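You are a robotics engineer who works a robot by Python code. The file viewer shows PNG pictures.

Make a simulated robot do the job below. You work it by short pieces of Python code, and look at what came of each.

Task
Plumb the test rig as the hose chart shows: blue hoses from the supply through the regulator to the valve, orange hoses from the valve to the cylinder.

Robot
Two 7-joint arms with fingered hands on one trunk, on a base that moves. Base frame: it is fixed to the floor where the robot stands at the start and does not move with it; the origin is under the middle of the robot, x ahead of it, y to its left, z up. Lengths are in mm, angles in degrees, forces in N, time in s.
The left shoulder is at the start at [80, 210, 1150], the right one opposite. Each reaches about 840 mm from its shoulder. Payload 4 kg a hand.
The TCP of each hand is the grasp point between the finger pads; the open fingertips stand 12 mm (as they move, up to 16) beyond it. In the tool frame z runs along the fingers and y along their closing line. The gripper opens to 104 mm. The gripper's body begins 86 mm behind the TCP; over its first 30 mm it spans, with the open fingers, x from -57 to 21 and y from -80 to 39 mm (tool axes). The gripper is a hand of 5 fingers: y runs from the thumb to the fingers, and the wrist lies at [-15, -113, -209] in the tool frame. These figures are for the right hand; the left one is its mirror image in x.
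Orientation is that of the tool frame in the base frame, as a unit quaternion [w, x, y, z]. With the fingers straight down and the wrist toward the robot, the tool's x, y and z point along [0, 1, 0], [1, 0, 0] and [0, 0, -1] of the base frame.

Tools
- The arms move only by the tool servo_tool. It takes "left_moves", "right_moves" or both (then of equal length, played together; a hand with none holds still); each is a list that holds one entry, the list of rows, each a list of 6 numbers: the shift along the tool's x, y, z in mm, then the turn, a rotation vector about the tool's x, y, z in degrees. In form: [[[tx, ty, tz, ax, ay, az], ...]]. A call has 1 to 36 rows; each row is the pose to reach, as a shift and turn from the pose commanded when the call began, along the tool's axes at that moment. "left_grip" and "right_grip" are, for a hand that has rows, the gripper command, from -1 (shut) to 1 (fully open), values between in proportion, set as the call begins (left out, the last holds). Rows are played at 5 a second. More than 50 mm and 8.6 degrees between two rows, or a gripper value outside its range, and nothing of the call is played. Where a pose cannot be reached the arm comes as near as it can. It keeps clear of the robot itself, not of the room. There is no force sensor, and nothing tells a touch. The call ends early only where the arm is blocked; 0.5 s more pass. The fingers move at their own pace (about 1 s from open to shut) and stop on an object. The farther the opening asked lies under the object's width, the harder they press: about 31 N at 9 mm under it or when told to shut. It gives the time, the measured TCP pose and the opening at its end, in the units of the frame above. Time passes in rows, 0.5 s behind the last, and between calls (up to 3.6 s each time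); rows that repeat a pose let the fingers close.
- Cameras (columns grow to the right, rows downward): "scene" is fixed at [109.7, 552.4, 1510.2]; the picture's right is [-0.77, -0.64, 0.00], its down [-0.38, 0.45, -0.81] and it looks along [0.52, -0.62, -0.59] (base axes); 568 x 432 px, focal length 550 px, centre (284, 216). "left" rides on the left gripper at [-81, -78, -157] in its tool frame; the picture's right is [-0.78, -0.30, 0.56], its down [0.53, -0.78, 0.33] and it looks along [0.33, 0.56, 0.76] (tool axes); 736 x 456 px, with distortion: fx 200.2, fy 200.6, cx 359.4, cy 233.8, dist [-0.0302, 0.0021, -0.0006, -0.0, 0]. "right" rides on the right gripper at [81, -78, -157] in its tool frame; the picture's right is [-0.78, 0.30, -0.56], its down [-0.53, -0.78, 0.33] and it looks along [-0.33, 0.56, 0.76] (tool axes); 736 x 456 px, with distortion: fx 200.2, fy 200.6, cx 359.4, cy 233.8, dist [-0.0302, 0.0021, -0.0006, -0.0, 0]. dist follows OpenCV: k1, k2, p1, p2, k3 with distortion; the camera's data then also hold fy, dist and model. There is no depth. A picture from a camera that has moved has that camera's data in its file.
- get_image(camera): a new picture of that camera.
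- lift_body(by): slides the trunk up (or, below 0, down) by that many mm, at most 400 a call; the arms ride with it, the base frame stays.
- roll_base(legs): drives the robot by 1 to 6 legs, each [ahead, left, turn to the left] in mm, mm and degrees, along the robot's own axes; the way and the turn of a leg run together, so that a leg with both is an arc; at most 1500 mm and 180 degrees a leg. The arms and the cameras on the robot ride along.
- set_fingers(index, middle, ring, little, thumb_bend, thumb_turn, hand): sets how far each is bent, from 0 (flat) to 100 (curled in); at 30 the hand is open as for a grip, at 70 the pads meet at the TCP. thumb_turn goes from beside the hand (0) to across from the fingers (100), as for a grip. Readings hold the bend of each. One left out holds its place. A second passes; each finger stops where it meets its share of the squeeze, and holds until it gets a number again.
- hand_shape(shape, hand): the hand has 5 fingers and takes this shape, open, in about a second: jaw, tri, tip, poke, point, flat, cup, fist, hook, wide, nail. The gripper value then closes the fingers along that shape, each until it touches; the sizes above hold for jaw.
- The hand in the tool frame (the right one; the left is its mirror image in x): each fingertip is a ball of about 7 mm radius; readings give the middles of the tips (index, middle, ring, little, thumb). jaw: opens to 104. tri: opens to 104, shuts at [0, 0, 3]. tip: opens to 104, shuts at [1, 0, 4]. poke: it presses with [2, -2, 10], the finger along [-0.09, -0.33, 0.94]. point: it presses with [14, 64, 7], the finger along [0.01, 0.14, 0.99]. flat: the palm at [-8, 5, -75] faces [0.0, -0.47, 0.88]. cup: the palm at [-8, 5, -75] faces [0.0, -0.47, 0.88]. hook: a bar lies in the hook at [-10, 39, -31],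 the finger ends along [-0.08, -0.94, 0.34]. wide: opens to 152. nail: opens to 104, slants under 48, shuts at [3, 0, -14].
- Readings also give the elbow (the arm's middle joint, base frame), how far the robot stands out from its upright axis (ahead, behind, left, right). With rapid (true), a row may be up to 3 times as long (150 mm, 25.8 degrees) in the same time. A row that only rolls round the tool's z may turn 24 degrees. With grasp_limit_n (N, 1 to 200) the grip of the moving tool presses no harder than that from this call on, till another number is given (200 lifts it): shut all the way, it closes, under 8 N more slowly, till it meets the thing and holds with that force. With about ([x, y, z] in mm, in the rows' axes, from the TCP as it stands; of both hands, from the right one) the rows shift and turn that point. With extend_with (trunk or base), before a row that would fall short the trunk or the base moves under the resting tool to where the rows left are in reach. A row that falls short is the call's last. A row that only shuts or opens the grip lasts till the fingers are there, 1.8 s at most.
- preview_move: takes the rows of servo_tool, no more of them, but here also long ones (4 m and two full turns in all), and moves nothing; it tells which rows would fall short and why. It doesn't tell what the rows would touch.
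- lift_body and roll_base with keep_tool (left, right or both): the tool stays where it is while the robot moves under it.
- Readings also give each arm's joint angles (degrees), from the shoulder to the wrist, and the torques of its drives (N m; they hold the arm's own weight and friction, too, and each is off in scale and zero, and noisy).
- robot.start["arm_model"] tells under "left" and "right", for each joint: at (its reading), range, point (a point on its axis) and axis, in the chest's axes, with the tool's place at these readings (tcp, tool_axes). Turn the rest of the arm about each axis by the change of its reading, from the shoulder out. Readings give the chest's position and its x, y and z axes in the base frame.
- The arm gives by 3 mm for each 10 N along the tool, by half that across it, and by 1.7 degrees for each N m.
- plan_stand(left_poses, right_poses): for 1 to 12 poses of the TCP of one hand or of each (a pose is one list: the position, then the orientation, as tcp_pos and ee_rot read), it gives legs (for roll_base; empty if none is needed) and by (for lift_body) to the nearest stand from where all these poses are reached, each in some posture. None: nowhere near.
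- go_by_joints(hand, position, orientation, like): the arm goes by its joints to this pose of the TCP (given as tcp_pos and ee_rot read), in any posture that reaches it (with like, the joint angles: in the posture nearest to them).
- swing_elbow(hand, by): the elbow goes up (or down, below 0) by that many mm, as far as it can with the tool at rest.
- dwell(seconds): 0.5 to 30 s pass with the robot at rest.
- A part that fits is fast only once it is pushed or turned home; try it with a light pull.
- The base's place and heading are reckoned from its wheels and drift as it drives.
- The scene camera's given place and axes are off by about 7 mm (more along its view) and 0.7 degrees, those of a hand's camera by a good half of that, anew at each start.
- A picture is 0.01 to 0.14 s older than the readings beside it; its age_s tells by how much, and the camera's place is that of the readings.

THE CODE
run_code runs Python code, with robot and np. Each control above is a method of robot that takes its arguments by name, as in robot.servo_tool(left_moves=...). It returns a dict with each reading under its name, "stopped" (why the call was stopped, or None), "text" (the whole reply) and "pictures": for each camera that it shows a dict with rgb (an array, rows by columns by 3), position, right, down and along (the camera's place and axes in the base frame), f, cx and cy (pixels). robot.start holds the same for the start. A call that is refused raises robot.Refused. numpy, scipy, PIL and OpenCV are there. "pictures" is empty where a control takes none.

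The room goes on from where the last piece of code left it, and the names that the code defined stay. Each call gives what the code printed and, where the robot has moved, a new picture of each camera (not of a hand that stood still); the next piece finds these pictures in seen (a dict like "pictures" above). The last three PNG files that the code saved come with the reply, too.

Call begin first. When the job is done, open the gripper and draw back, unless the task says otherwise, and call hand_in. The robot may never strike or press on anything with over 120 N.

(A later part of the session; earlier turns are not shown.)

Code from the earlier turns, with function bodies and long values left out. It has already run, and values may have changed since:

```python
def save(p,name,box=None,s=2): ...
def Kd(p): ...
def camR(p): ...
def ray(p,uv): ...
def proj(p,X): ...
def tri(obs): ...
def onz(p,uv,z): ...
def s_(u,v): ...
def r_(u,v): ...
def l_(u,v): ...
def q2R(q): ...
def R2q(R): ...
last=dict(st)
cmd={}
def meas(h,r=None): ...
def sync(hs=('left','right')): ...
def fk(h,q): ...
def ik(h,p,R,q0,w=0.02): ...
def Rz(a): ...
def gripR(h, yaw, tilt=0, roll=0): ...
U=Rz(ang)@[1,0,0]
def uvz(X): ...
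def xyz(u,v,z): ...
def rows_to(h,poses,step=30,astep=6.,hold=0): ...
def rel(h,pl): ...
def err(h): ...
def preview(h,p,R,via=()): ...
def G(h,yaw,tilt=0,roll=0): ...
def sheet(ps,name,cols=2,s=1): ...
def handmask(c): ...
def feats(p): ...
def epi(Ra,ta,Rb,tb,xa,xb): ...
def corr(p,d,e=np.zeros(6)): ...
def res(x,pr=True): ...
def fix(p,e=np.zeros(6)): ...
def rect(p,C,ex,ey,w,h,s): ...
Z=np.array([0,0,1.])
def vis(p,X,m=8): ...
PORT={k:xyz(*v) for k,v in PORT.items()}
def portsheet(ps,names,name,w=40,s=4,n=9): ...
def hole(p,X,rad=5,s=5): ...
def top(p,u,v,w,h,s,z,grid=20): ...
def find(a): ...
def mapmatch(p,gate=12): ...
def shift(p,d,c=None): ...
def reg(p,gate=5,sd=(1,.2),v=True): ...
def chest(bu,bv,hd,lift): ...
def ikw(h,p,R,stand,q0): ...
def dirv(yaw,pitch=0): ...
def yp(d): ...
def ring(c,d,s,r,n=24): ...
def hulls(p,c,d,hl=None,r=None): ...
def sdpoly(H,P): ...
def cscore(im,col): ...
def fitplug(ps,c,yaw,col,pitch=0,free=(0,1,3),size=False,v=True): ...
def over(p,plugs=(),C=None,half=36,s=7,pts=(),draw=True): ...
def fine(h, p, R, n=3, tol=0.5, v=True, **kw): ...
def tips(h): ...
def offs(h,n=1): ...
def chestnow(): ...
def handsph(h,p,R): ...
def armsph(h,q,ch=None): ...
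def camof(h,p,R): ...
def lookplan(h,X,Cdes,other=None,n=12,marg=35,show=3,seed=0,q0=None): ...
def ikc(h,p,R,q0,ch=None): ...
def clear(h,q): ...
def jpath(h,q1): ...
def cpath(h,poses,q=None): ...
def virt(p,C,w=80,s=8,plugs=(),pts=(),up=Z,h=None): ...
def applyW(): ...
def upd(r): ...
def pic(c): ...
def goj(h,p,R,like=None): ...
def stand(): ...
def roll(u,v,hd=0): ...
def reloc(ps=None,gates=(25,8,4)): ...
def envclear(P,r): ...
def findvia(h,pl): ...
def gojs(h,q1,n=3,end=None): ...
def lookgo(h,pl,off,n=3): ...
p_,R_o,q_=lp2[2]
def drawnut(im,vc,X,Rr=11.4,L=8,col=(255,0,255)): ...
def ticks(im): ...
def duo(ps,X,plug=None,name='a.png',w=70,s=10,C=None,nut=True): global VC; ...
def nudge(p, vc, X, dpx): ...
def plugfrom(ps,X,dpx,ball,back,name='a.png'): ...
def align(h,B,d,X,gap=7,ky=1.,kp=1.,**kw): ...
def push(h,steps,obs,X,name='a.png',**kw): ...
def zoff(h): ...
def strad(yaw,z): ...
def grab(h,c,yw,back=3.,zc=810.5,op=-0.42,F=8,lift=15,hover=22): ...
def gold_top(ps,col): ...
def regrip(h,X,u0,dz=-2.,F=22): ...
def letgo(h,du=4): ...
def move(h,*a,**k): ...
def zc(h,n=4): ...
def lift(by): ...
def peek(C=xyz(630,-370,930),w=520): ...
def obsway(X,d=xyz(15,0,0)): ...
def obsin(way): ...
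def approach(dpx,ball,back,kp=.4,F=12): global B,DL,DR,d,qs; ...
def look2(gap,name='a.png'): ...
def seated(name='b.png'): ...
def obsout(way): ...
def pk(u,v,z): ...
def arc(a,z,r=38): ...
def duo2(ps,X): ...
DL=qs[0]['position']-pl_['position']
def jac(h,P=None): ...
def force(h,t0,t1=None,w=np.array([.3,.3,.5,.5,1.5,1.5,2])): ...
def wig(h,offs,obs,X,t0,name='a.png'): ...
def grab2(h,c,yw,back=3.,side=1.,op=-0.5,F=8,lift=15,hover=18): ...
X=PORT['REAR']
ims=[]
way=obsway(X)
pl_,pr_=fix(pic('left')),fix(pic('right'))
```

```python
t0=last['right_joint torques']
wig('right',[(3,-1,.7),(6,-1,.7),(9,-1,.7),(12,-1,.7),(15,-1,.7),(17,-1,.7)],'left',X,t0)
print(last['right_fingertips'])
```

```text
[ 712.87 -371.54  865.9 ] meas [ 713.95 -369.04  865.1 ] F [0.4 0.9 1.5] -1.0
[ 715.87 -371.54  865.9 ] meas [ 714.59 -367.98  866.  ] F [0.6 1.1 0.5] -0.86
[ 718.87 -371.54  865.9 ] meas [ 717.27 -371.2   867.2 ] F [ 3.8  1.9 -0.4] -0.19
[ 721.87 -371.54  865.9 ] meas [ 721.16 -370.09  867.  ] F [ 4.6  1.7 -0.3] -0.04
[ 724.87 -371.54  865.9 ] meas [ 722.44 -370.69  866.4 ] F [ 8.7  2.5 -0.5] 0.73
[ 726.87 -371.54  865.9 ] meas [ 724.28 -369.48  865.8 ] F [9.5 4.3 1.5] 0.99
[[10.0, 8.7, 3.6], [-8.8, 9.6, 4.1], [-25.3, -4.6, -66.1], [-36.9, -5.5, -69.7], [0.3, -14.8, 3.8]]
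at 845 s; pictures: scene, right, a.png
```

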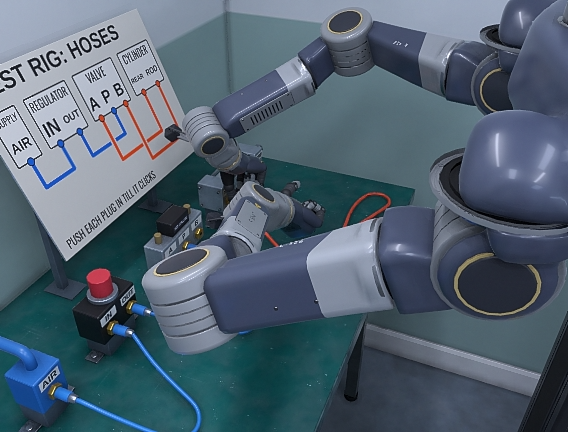

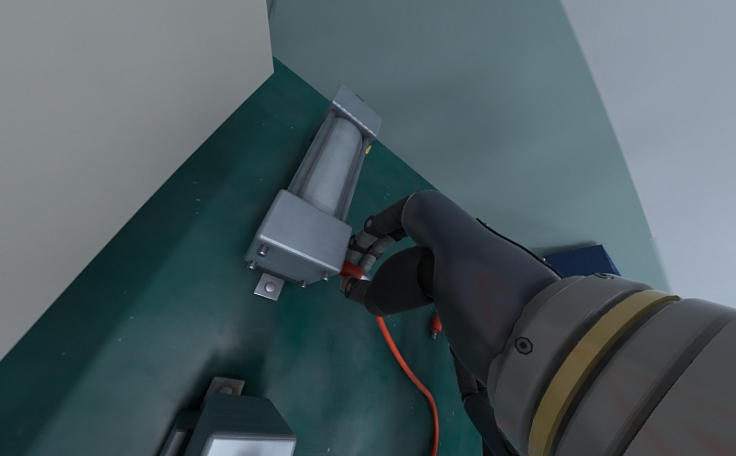

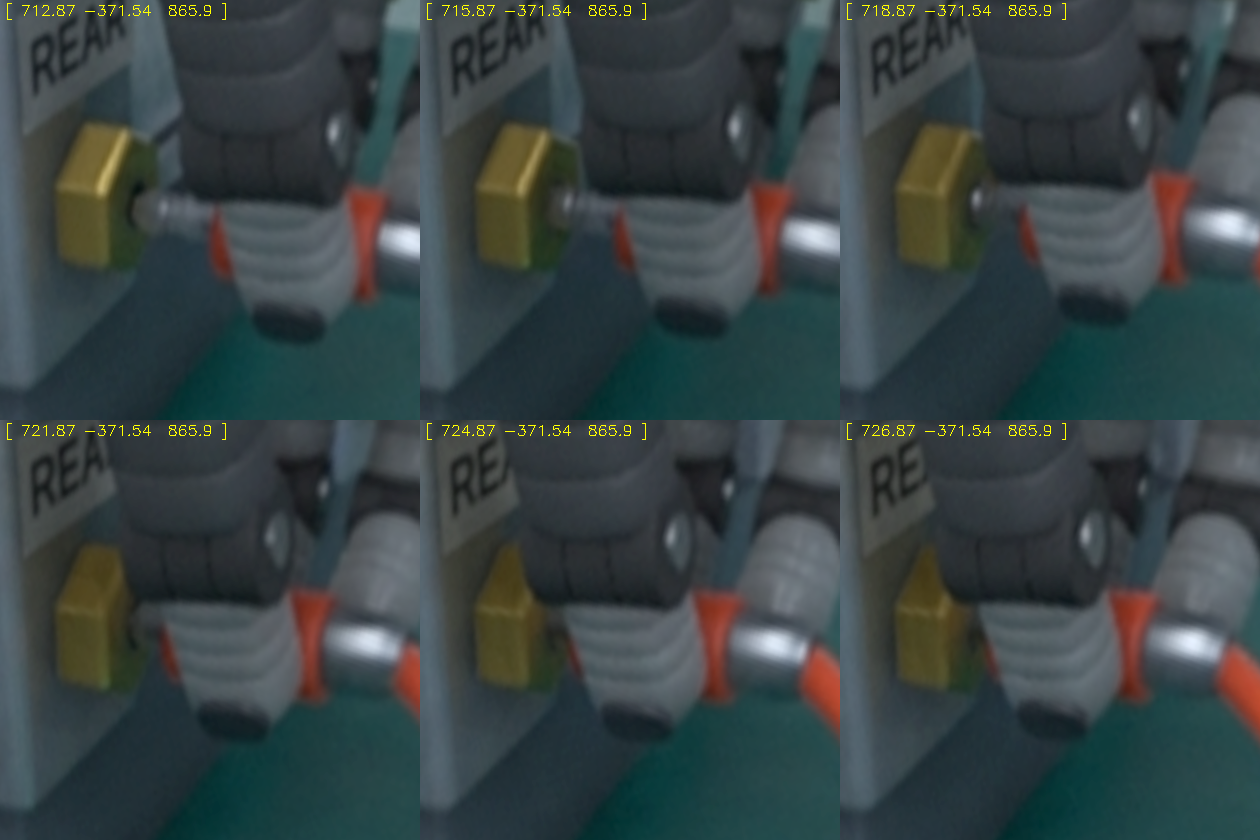

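```python
move('right',cmd['right'][0]-U*2.5,grip=-0.5,hold=4,quiet=True)
move('right',xyz(719,-373.5,862),G('right',-2),step=3,astep=2,hold=1)
pl_,pr_=fix(pic('left')),fix(pic('right')); duo([pl_,pr_],X,name='b.png')
t0=last['right_joint torques']
move('right',grip=-1,hold=6,grasp_limit_n=22)
print(last['right_fingertips'],force('right',t0))
wig('right',[(0,0,0),(3,0,0.5),(6,0,1),(8,0,1),(10,0,1),(11,-1,0)],'left',X,t0)
print(last['right_fingertips'])
```

```text
right at [ 719.77 -371.55  862.7 ] err [0.77 1.95 0.7 ] [-0.02  0.11  0.16] open 23.9 q [20, 87, -116, 64, 74, -93, 141]
right at [ 719.48 -369.79  862.9 ] err [0.48 3.71 0.9 ] [-0.02  0.11  0.16] open 6.5 q [20, 87, -116, 64, 74, -93, 141]
[[8.3, 10.3, 3.8], [-8.7, 8.9, 4.5], [-24.7, -4.7, -64.5], [-37.7, -6.6, -70.3], [-1.2, -13.1, 3.8]] (array([-1.4, -0.5,  2.5]), array([-0.04, -0.43,  0.26, -0.25, -0.02, -0.02, -0.06]))
[ 719.  -373.5  862. ] meas [ 719.41 -369.66  862.9 ] F [-1.7 -0.8  3. ] -1.55
[ 722.  -373.5  862.5] meas [ 720.01 -369.74  862.8 ] F [ 3.1 -0.8  0.7] -0.62
[ 725.  -373.5  863. ] meas [ 720.87 -369.69  862.  ] F [ 6.9 -0.2  2.4] -0.03
[ 727.  -373.5  863. ] meas [ 721.34 -369.52  862.1 ] F [10.8  0.9  1.2] 0.89
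[ 729.  -373.5  863. ] meas [ 721.92 -370.01  862.1 ] F [13.8  0.1  0.6] 1.32
[ 730.  -374.5  862. ] meas [ 722.21 -370.41  861.6 ] F [13.8 -1.3 -0.6] 1.24
[[7.9, 9.9, 3.7], [-8.9, 8.8, 3.5], [-26.6, -4.5, -64.8], [-37.7, -6.6, -70.3], [-1.8, -13.9, 2.1]]
at 855 s; pictures: scene, right, b.png, a.png
```

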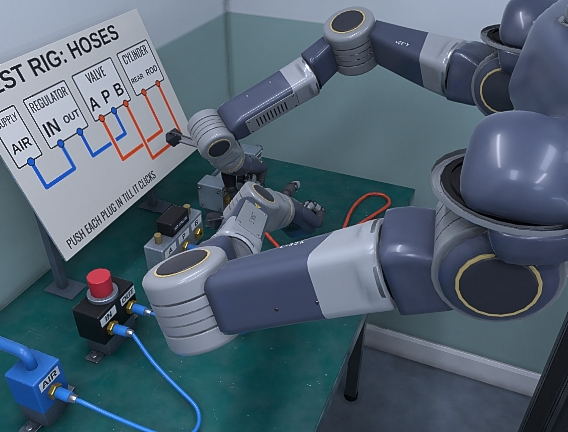

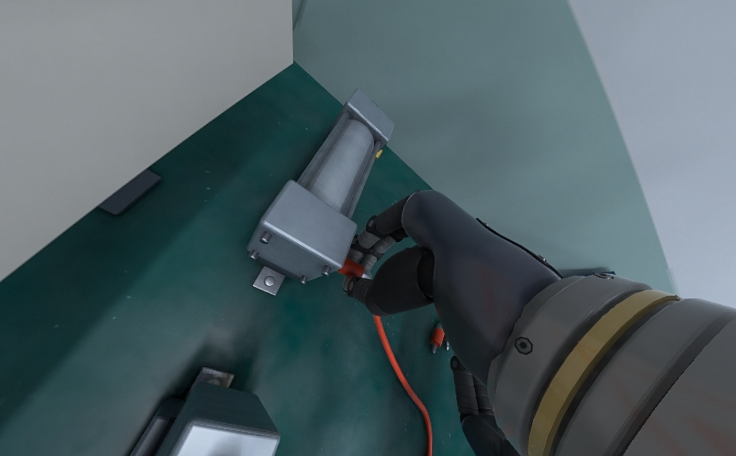

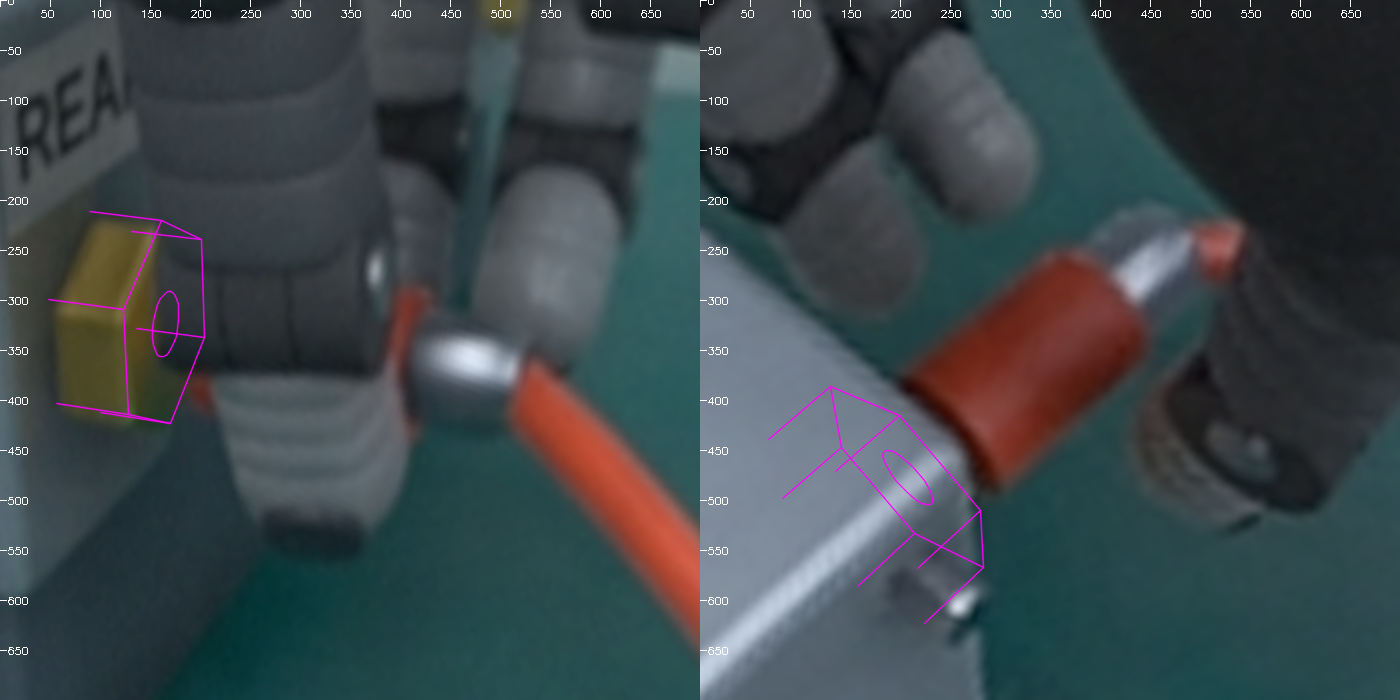

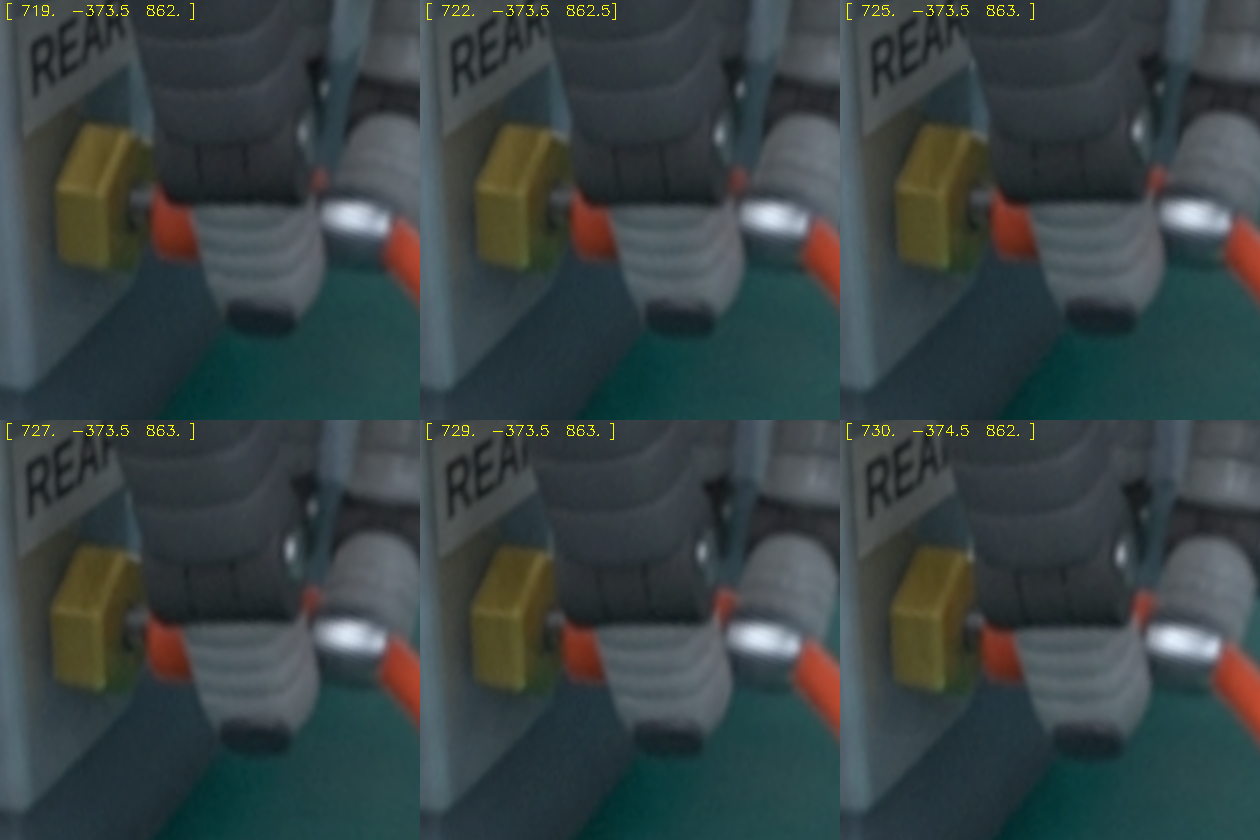

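```python
wig('right',[(0,1,-1.5),(1,1,-3),(2,0,-2),(3,1.5,-2.5),(4,0,-2),(5,1,-2)],'left',X,t0)
print(last['right_fingertips'])
```

```text
[ 730.  -373.5  860.5] meas [ 723.66 -370.12  861.2 ] F [15.3 -0.2 -0.9] 1.65
[ 731.  -373.5  859. ] meas [ 724.04 -369.93  860.7 ] F [15.9 -0.1 -3.8] 2.0
[ 732.  -374.5  860. ] meas [ 726.94 -371.02  860.3 ] F [12.9 -0.7 -0.9] 1.25
[ 733.  -373.   859.5] meas [ 727.04 -370.01  860.1 ] F [12.8 -0.4 -3.4] 1.39
[ 734.  -374.5  860. ] meas [ 727.24 -370.38  860.  ] F [14.9 -3.  -4.6] 1.49
[ 735.  -373.5  860. ] meas [ 727.46 -370.35  859.9 ] F [16.1 -1.7 -3.9] 1.8
[[6.8, 9.5, 3.6], [-8.9, 8.7, 2.8], [-26.6, -4.5, -64.8], [-37.7, -6.6, -70.3], [-1.1, -14.2, 2.9]]
at 859 s; pictures: scene, right, a.png
```

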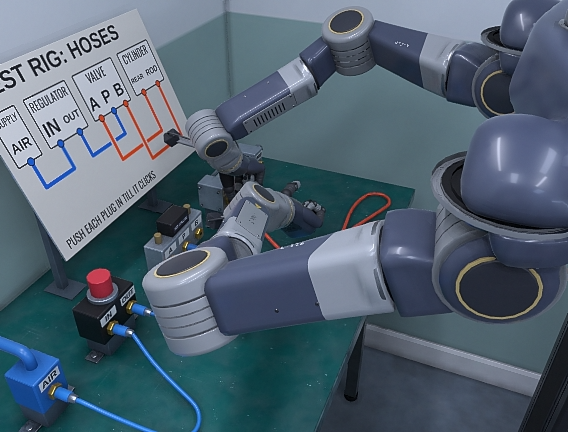

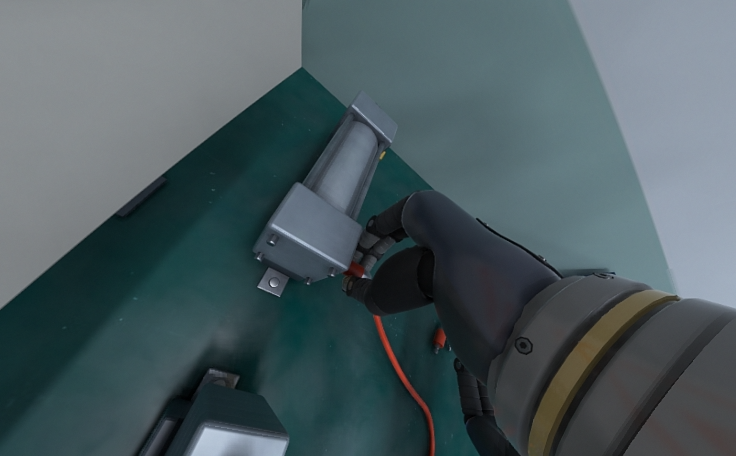

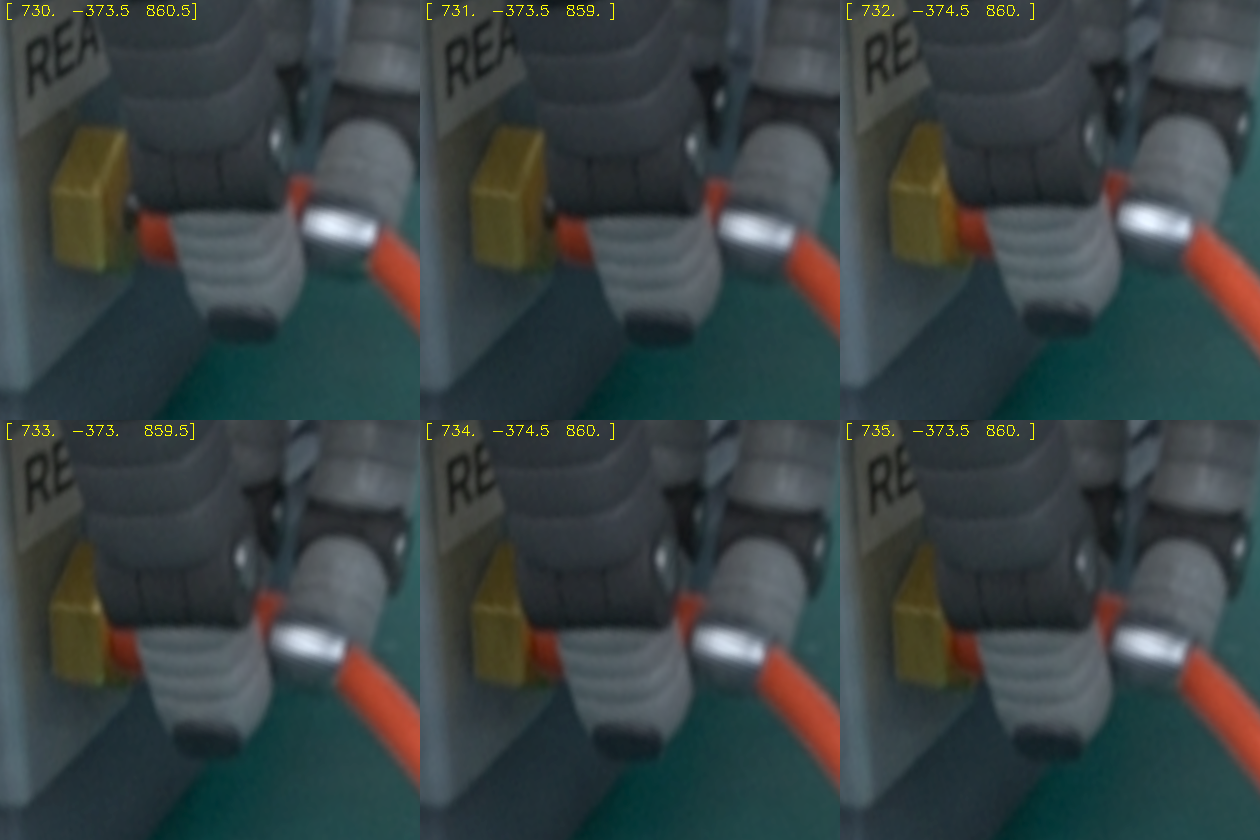

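```python
wig('right',[(-8,0,0.5),(-12,0,.5),(-15,0,.5)],'left',X,t0)
move('right',cmd['right'][0]+U*4,step=3,quiet=True)
move('right',grip=-0.5,hold=4,quiet=True)
move('right',cmd['right'][0]-U*24+Z*45,step=8,hold=1,via=[(cmd['right'][0]+Z*20-U*4,cmd['right'][1])])
ql=fix(pic('left'));ql['position']=ql['position']+DL;duo([ql,fix(pic('right'))],X,(X-U*12,0,0),'b.png')
```

```text
[ 727.  -373.5  860.5] meas [ 725.81 -370.26  860.8 ] F [ 1.6 -1.7 -0.9] -0.8
[ 723.  -373.5  860.5] meas [ 723.11 -369.54  861.7 ] F [-4.1 -2.6  1.3] -2.08
[ 720.  -373.5  860.5] meas [ 723.19 -370.29  861.7 ] F [-8.6 -3.6  1.1] -2.91
right at [ 700.89 -371.73  905.  ] err [ 0.89  1.77 -0.5 ] [-0.03  0.23  0.05] open 26.1 q [24, 94, -115, 74, 79, -97, 143]
at 867 s; pictures: scene, right, a.png, b.png
```

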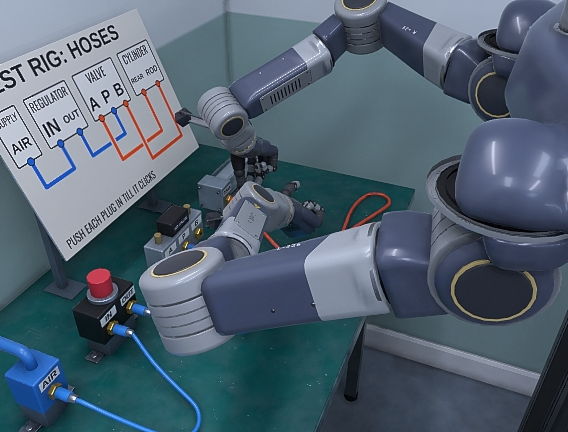

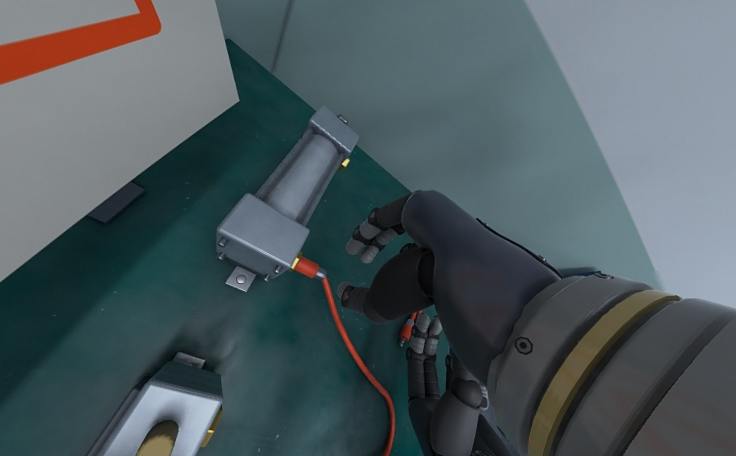

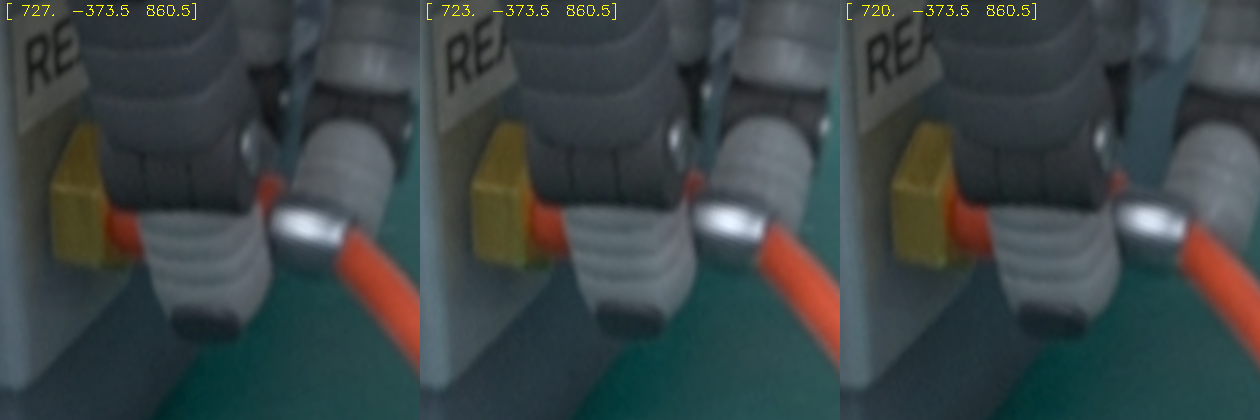

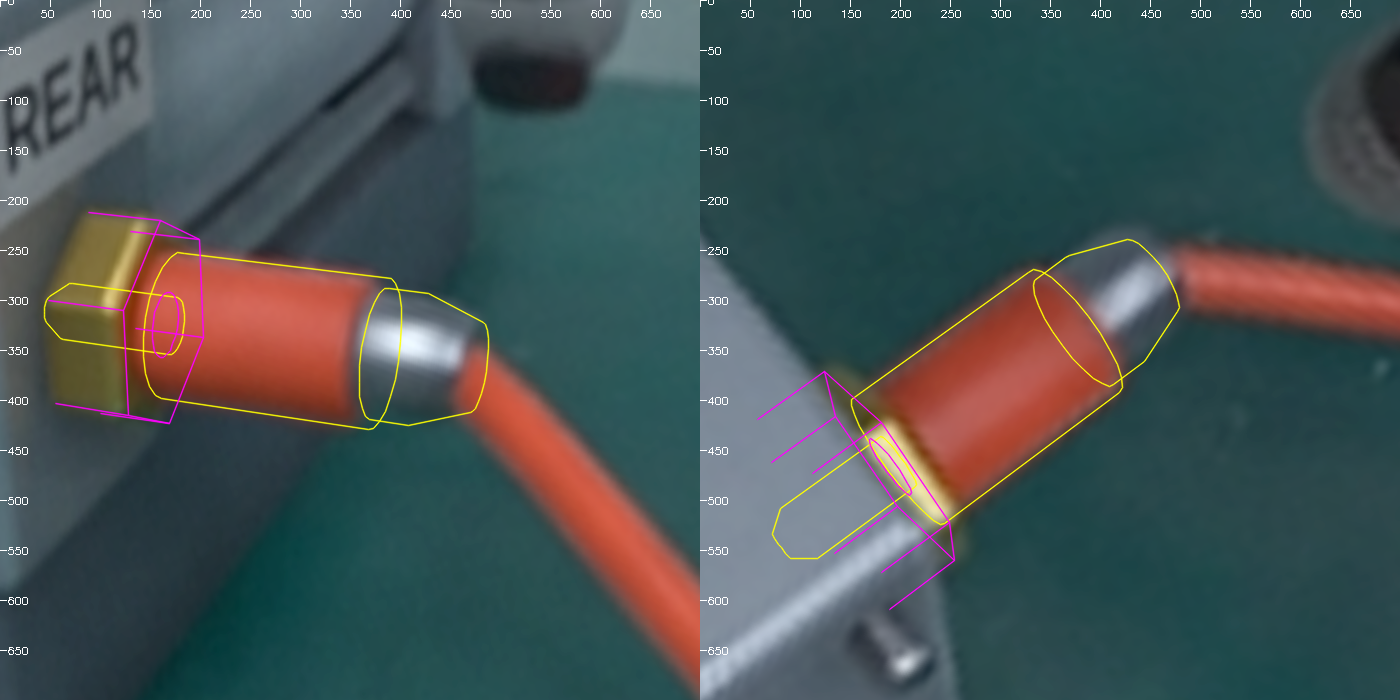

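```python
obsout(way)
move('left',xyz(560,-130+300,1200),R_o,step=35)
move('right',xyz(560,-400,960),G('right',50),step=20)
q=fix(pic('right'))
save(top(q,590,-380,600,400,2.0,806),'a.png',s=1)
save(top(q,500,-410,200,140,6,808,grid=10),'b.png',s=1)
```

```text
left at [ 557.45  170.86 1200.3 ] err [-2.55  0.86  0.3 ] [-0.28  0.09 -0.07] open 35.9 q [80, 92, -73, 75, -30, 112, -54]
right at [ 559.79 -396.44  960.4 ] err [-0.21  3.56  0.4 ] [-0.1  -0.06 -0.27] open 26.1 q [61, 100, -105, 130, 53, -86, 116]
at 877 s; pictures: scene, right, left, a.png, b.png
```

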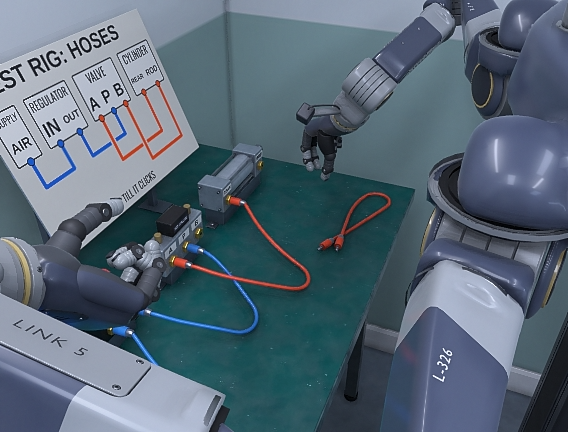

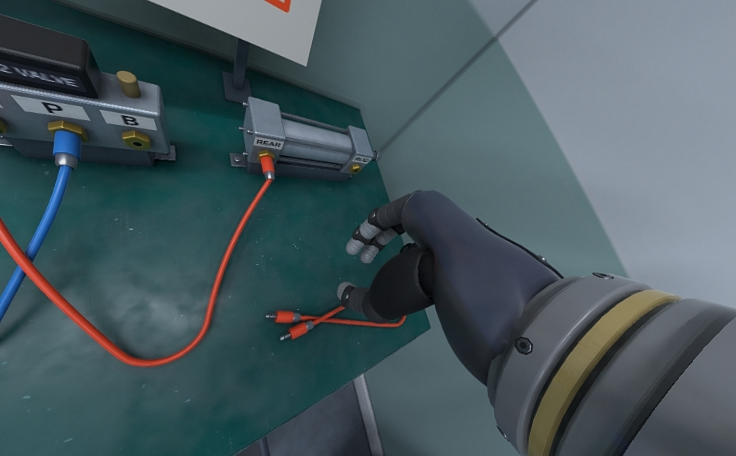

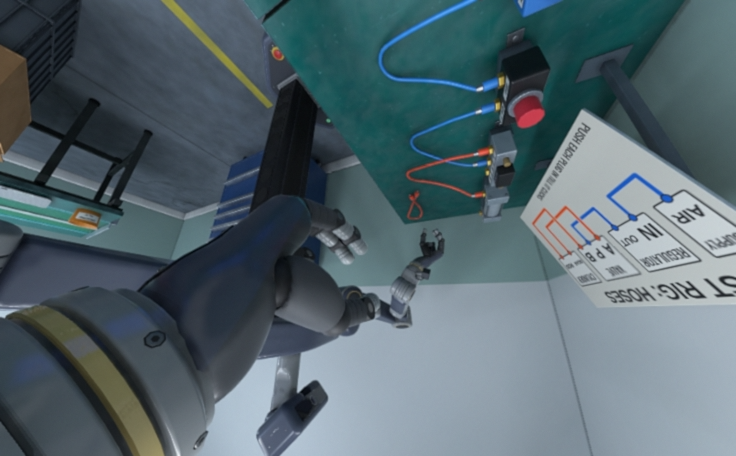

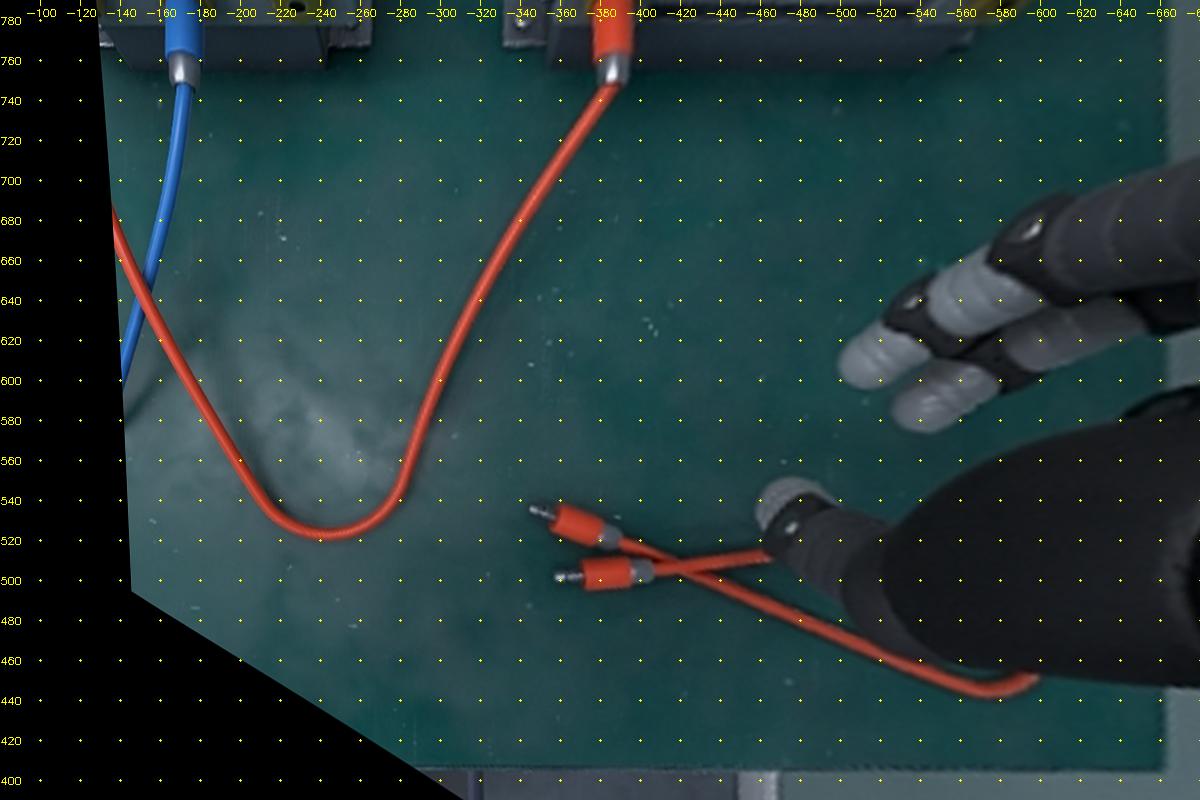

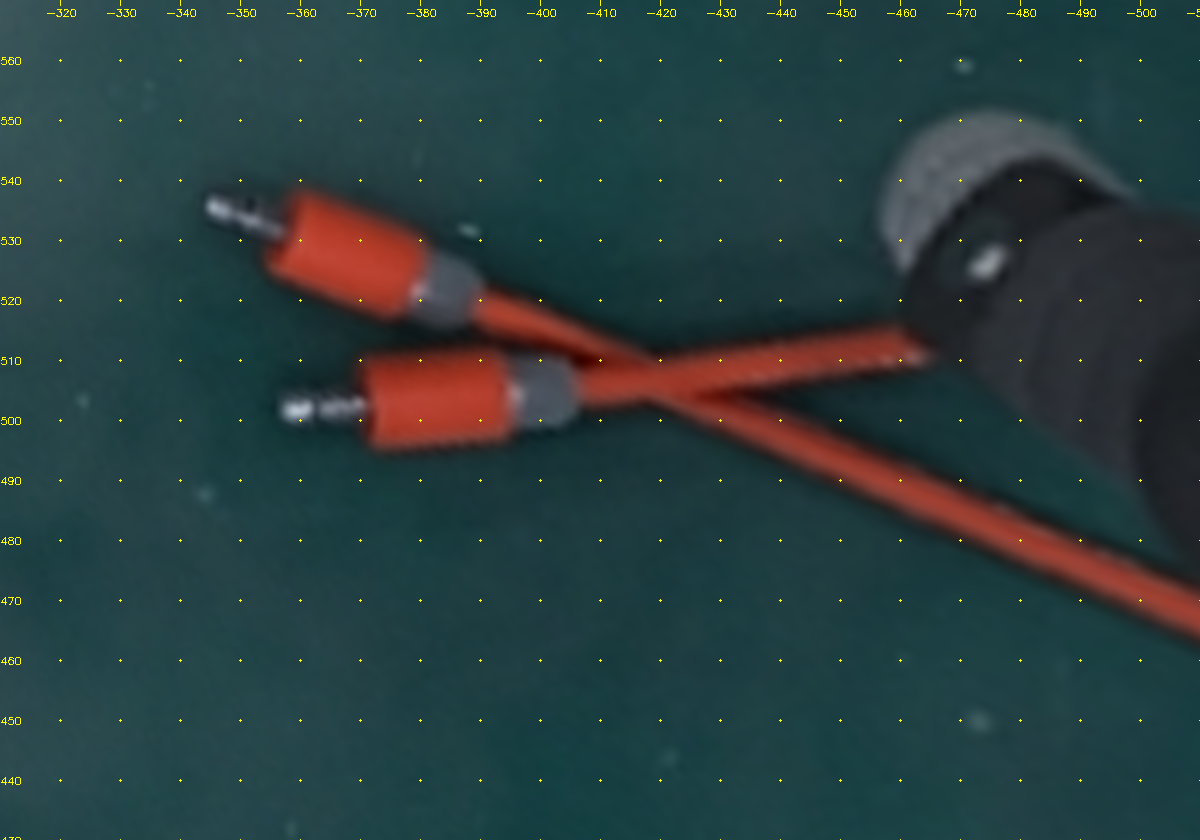

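```python
cb,yb,_=fitplug([q],xyz(527.5,-367,810),70,'o');ca,ya,_=fitplug([q],xyz(503.5,-382,810),93,'o')
for c,yw in((cb,yb),(ca,ya)):
    R=G('right',yw);print(cpath('right',rows_to('right',[(c+Z*100,R),(c+Z*30,R)],40,10)));preview('right',c,R,via=[(c+Z*100,R)])
```

```text
plug [ 527.7  -367.01  810.     68.08    0.     11.1     7.6 ] rms 0.11
plug [ 504.34 -381.59  810.     96.2     0.     11.1     7.6 ] rms 0.235
(array([  2.52, 410.16]), np.float64(0.0), [60, 83, -134, 127, 16, -74, 116])
every row is in reach
right fingertips at the last pose, as now bent (base frame): [[629.0, -186.0, 806.0], [628.0, -204.0, 806.0], [599.0, -217.0, 866.0], [597.0, -229.0, 872.0], [587.0, -190.0, 807.0]]
(array([  2.52, 419.72]), np.float64(0.0), [83, 86, -138, 128, 8, -43, 83])
every row is in reach
right fingertips at the last pose, as now bent (base frame): [[606.0, -198.0, 806.0], [613.0, -214.0, 806.0], [593.0, -240.0, 866.0], [597.0, -251.0, 872.0], [570.0, -221.0, 807.0]]
at 877 s; pictures: scene
```

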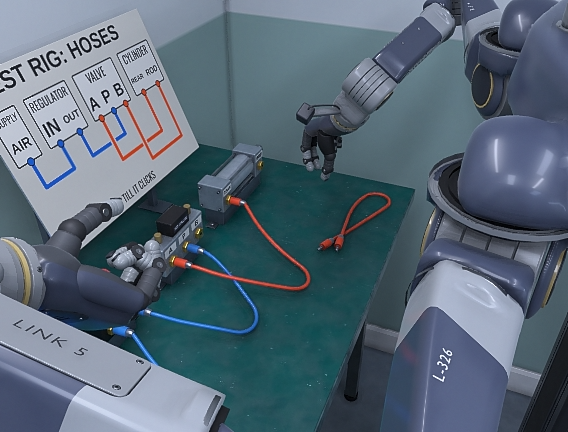

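```python
R=G('right',yb)
T=cb-0.5*dirv(yb)+2*dirv(yb-90)
assert move('right',T+Z*90,R,grip=-0.58,step=20,hold=1)
assert move('right',T+Z*22,R,step=15,hold=2)
q=fix(pic('right'));cb2,yb2,_=fitplug([q],cb,yb,'o');ca2,ya2,_=fitplug([q],ca,93,'o')
print([uvz(t) for t in tips('right')])
sheet([over(q,[(cb2,yb2,0),(ca2,ya2,0)],half=50,s=6,C=cb),top(q,520,-375,100,100,6,809,grid=10)],'a.png')
```

```text
right at [ 529.82 -362.8   901.7 ] err [0.46 5.42 1.7 ] [-0.   -0.    0.13] open 21.8 q [60, 92, -124, 134, 29, -76, 114]
right at [ 530.13 -367.29  833.9 ] err [0.76 0.93 1.9 ] [0.08 0.08 0.13] open 21.8 q [60, 83, -135, 127, 16, -74, 117]
plug [ 526.62 -363.47  810.     71.26    0.     11.1     7.6 ] rms 0.271
plug [ 501.5  -378.87  810.     91.27    0.     11.1     7.6 ] rms 0.644
[array([ 550.18, -365.06,  829.89]), array([ 542.7 , -381.89,  829.96]), array([ 514.11, -387.35,  889.68]), array([ 509.59, -398.69,  895.76]), array([ 511.77, -359.84,  831.33])]
at 880 s; pictures: scene, right, a.png
```

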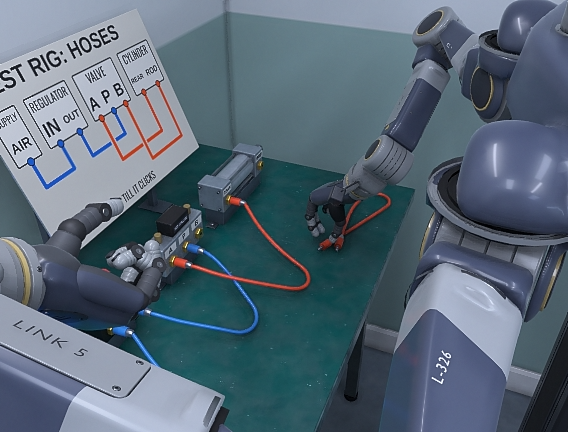

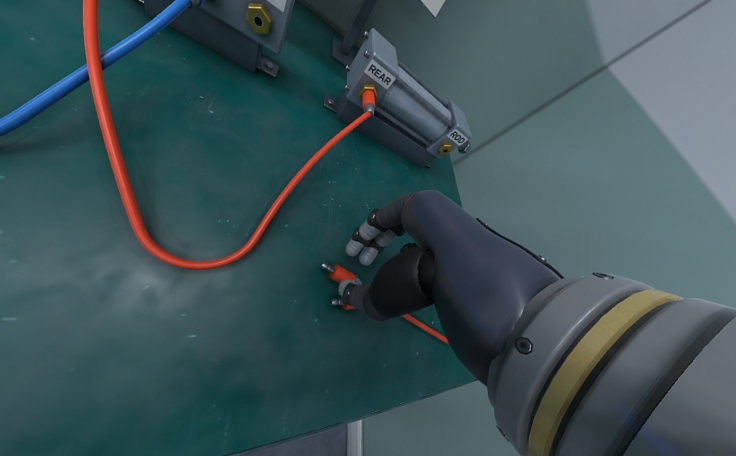

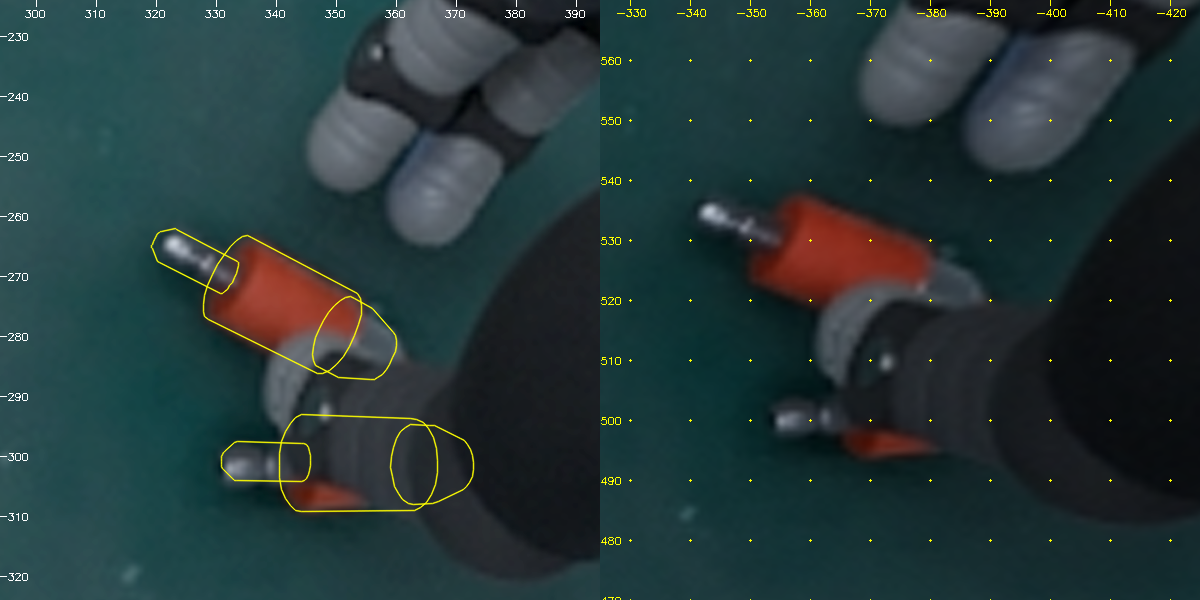

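```python
T=cmd['right'][0].copy();T[2]=809
assert move('right',T,step=4,hold=2)
q0=fix(pic('right'))
move('right',grip=-1,hold=7,grasp_limit_n=6)
move('right',T+Z*5,step=3,hold=1,grip=-1,grasp_limit_n=8)
q1=fix(pic('right'));print(last['right_fingertips'])
move('right',T+xyz(42,-6,5),G('right',58),step=5,hold=1)
q2=fix(pic('right'))
sheet([top(p,530,-380,140,140,3.3,809,grid=20) for p in(q0,q1,q2)],'a.png',cols=3)
```

```text
right at [ 531.11 -365.08  811.8 ] err [1.75 3.14 2.8 ] [0.08 0.08 0.13] open 22.1 q [59, 79, -138, 124, 12, -73, 118]
right at [ 528.7  -364.76  812.6 ] err [-0.66  3.46  3.6 ] [0.25 0.23 0.29] open 8.6 q [60, 79, -138, 124, 12, -73, 118]
right at [ 528.94 -365.35  813.5 ] err [-0.43  2.87 -0.5 ] [-0.08 -0.08  0.29] open 8.8 q [60, 79, -138, 124, 12, -74, 118]
[[9.5, 9.6, 4.0], [-8.1, 8.9, 4.8], [-24.7, -4.5, -65.9], [-37.0, -4.9, -69.3], [-1.0, -16.8, 2.4]]
right at [ 571.57 -371.28  815.1 ] err [0.2  2.94 1.1 ] [0.02 0.16 0.29] open 8.8 q [55, 78, -128, 117, 23, -78, 118]
at 887 s; pictures: scene, right, a.png
```

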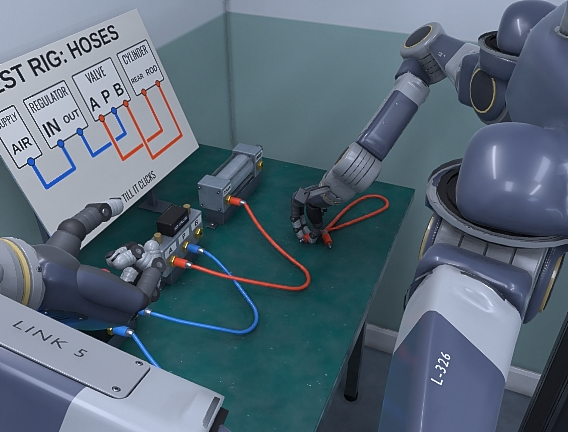

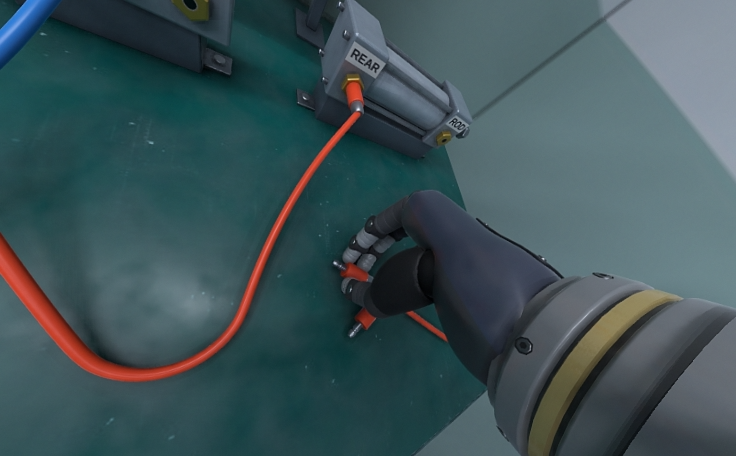

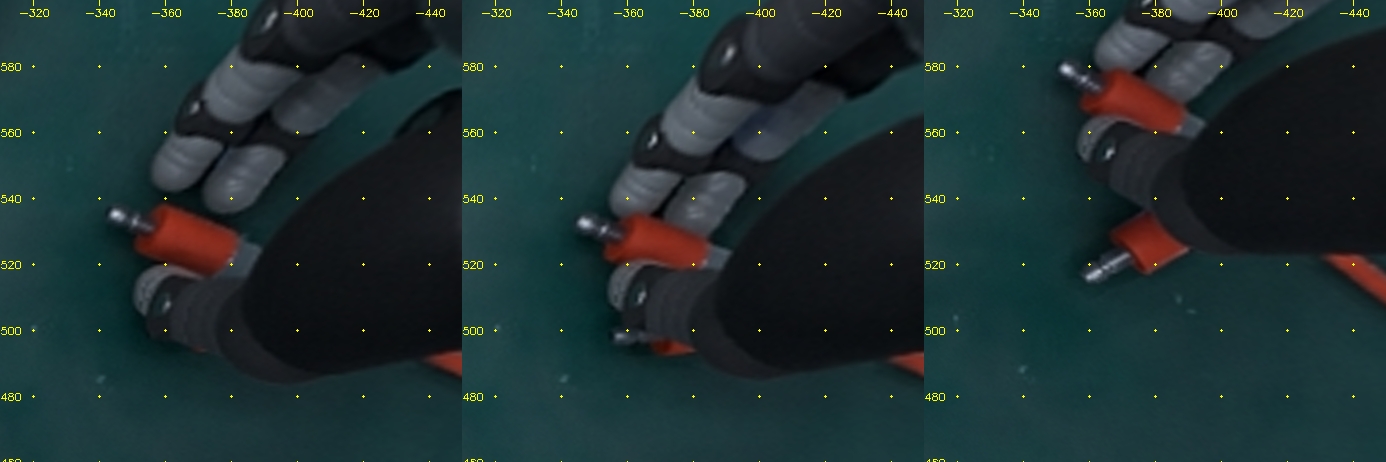

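```python
move('right',xyz(592,-347,813.5),G('right',52),step=5,hold=1)
q1=fix(pic('right'));print(last['right_fingertips'])
save(top(q1,540,-400,260,180,4,809,grid=20),'a.png',s=1)
save(over(pic('scene'),C=xyz(520,-420,810),half=70,s=5),'b.png',s=1)
```

```text
right at [ 591.65 -343.23  815.1 ] err [-0.35  3.77  1.6 ] [-0.04  0.25  0.05] open 8.8 q [47, 74, -122, 111, 28, -86, 121]
[[9.5, 9.6, 4.0], [-8.1, 8.9, 4.8], [-24.7, -4.5, -65.9], [-37.0, -4.9, -69.3], [-1.0, -16.8, 2.4]]
at 889 s; pictures: scene, right, a.png, b.png
```

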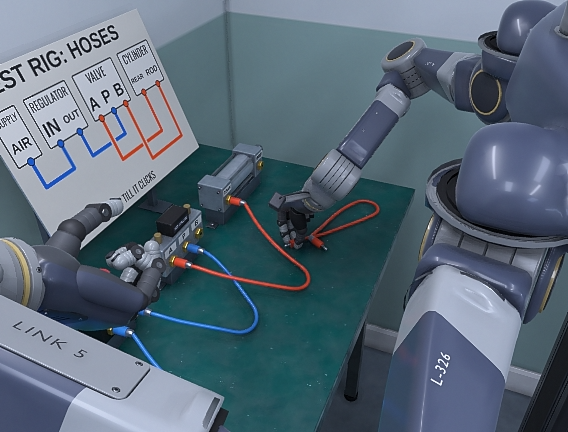

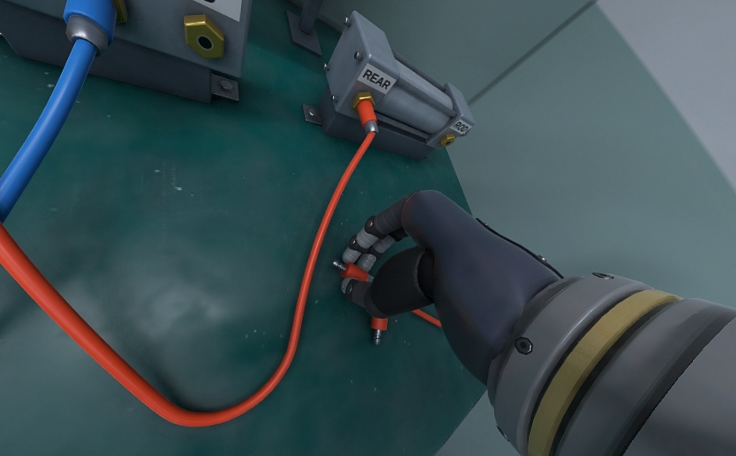

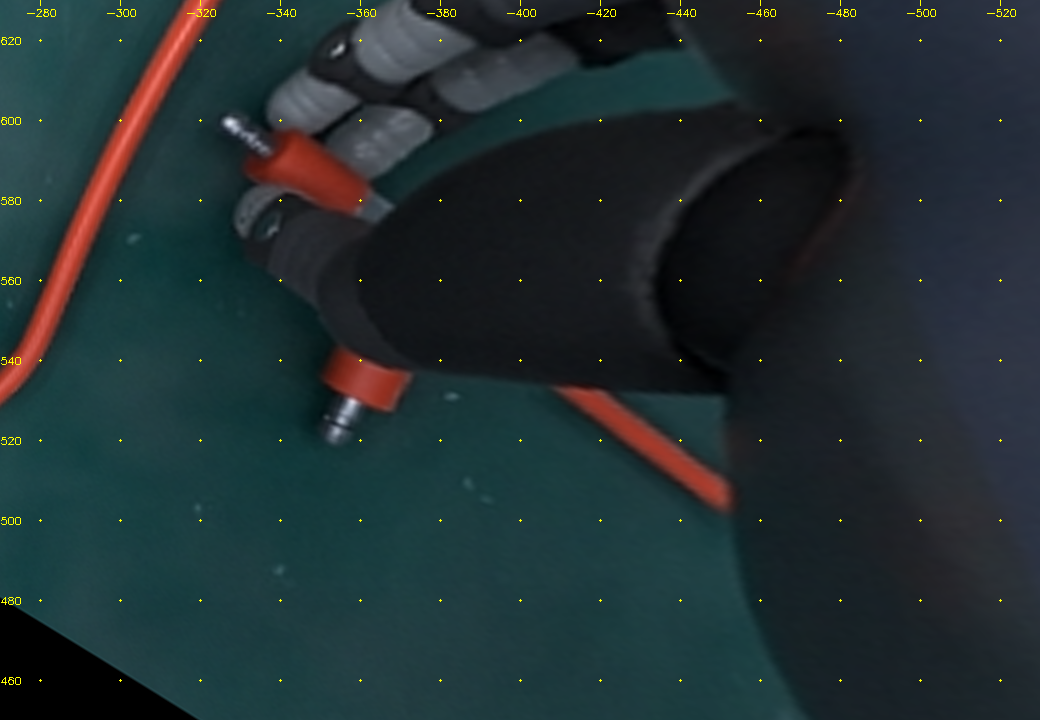

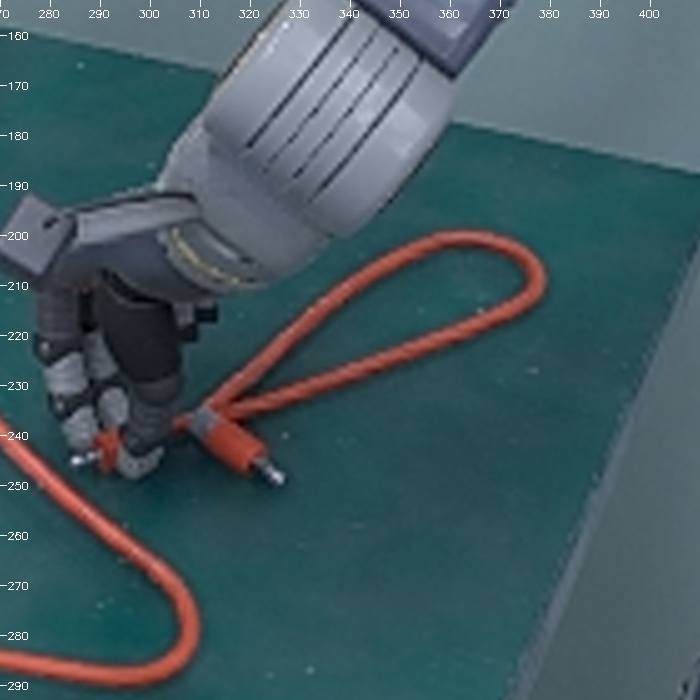

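```python
move('right',cmd['right'][0]-Z*3.5,step=2,hold=1,quiet=True)
move('right',grip=-0.5,hold=5,quiet=True)
move('right',cmd['right'][0]+Z*25,step=6,quiet=True)
move('right',xyz(560,-400,900),G('right',70),step=15,hold=1)
q=fix(pic('right'))
save(top(q,550,-380,200,160,5,810,grid=10),'a.png',s=1)
for y in(130,145,160):preview('right',xyz(543,-362,812),G('right',y),via=[(xyz(543,-362,900),G('right',y))])
```

```text
right at [ 557.5 -399.5  901.6] err [-2.5  0.5  1.6] [-0.32  0.17 -0.01] open 25.2 q [69, 94, -120, 129, 32, -66, 101]
every row is in reach
right fingertips at the last pose, as now bent (base frame): [[625.0, -162.0, 808.0], [640.0, -172.0, 808.0], [639.0, -203.0, 868.0], [648.0, -210.0, 874.0], [610.0, -202.0, 808.0]]
every row is in reach
right fingertips at the last pose, as now bent (base frame): [[620.0, -162.0, 808.0], [637.0, -167.0, 808.0], [644.0, -198.0, 868.0], [654.0, -202.0, 874.0], [615.0, -205.0, 808.0]]
every row is in reach
right fingertips at the last pose, as now bent (base frame): [[614.0, -163.0, 808.0], [632.0, -164.0, 808.0], [647.0, -192.0, 868.0], [657.0, -193.0, 874.0], [621.0, -206.0, 808.0]]
at 895 s; pictures: scene, right, a.png
```

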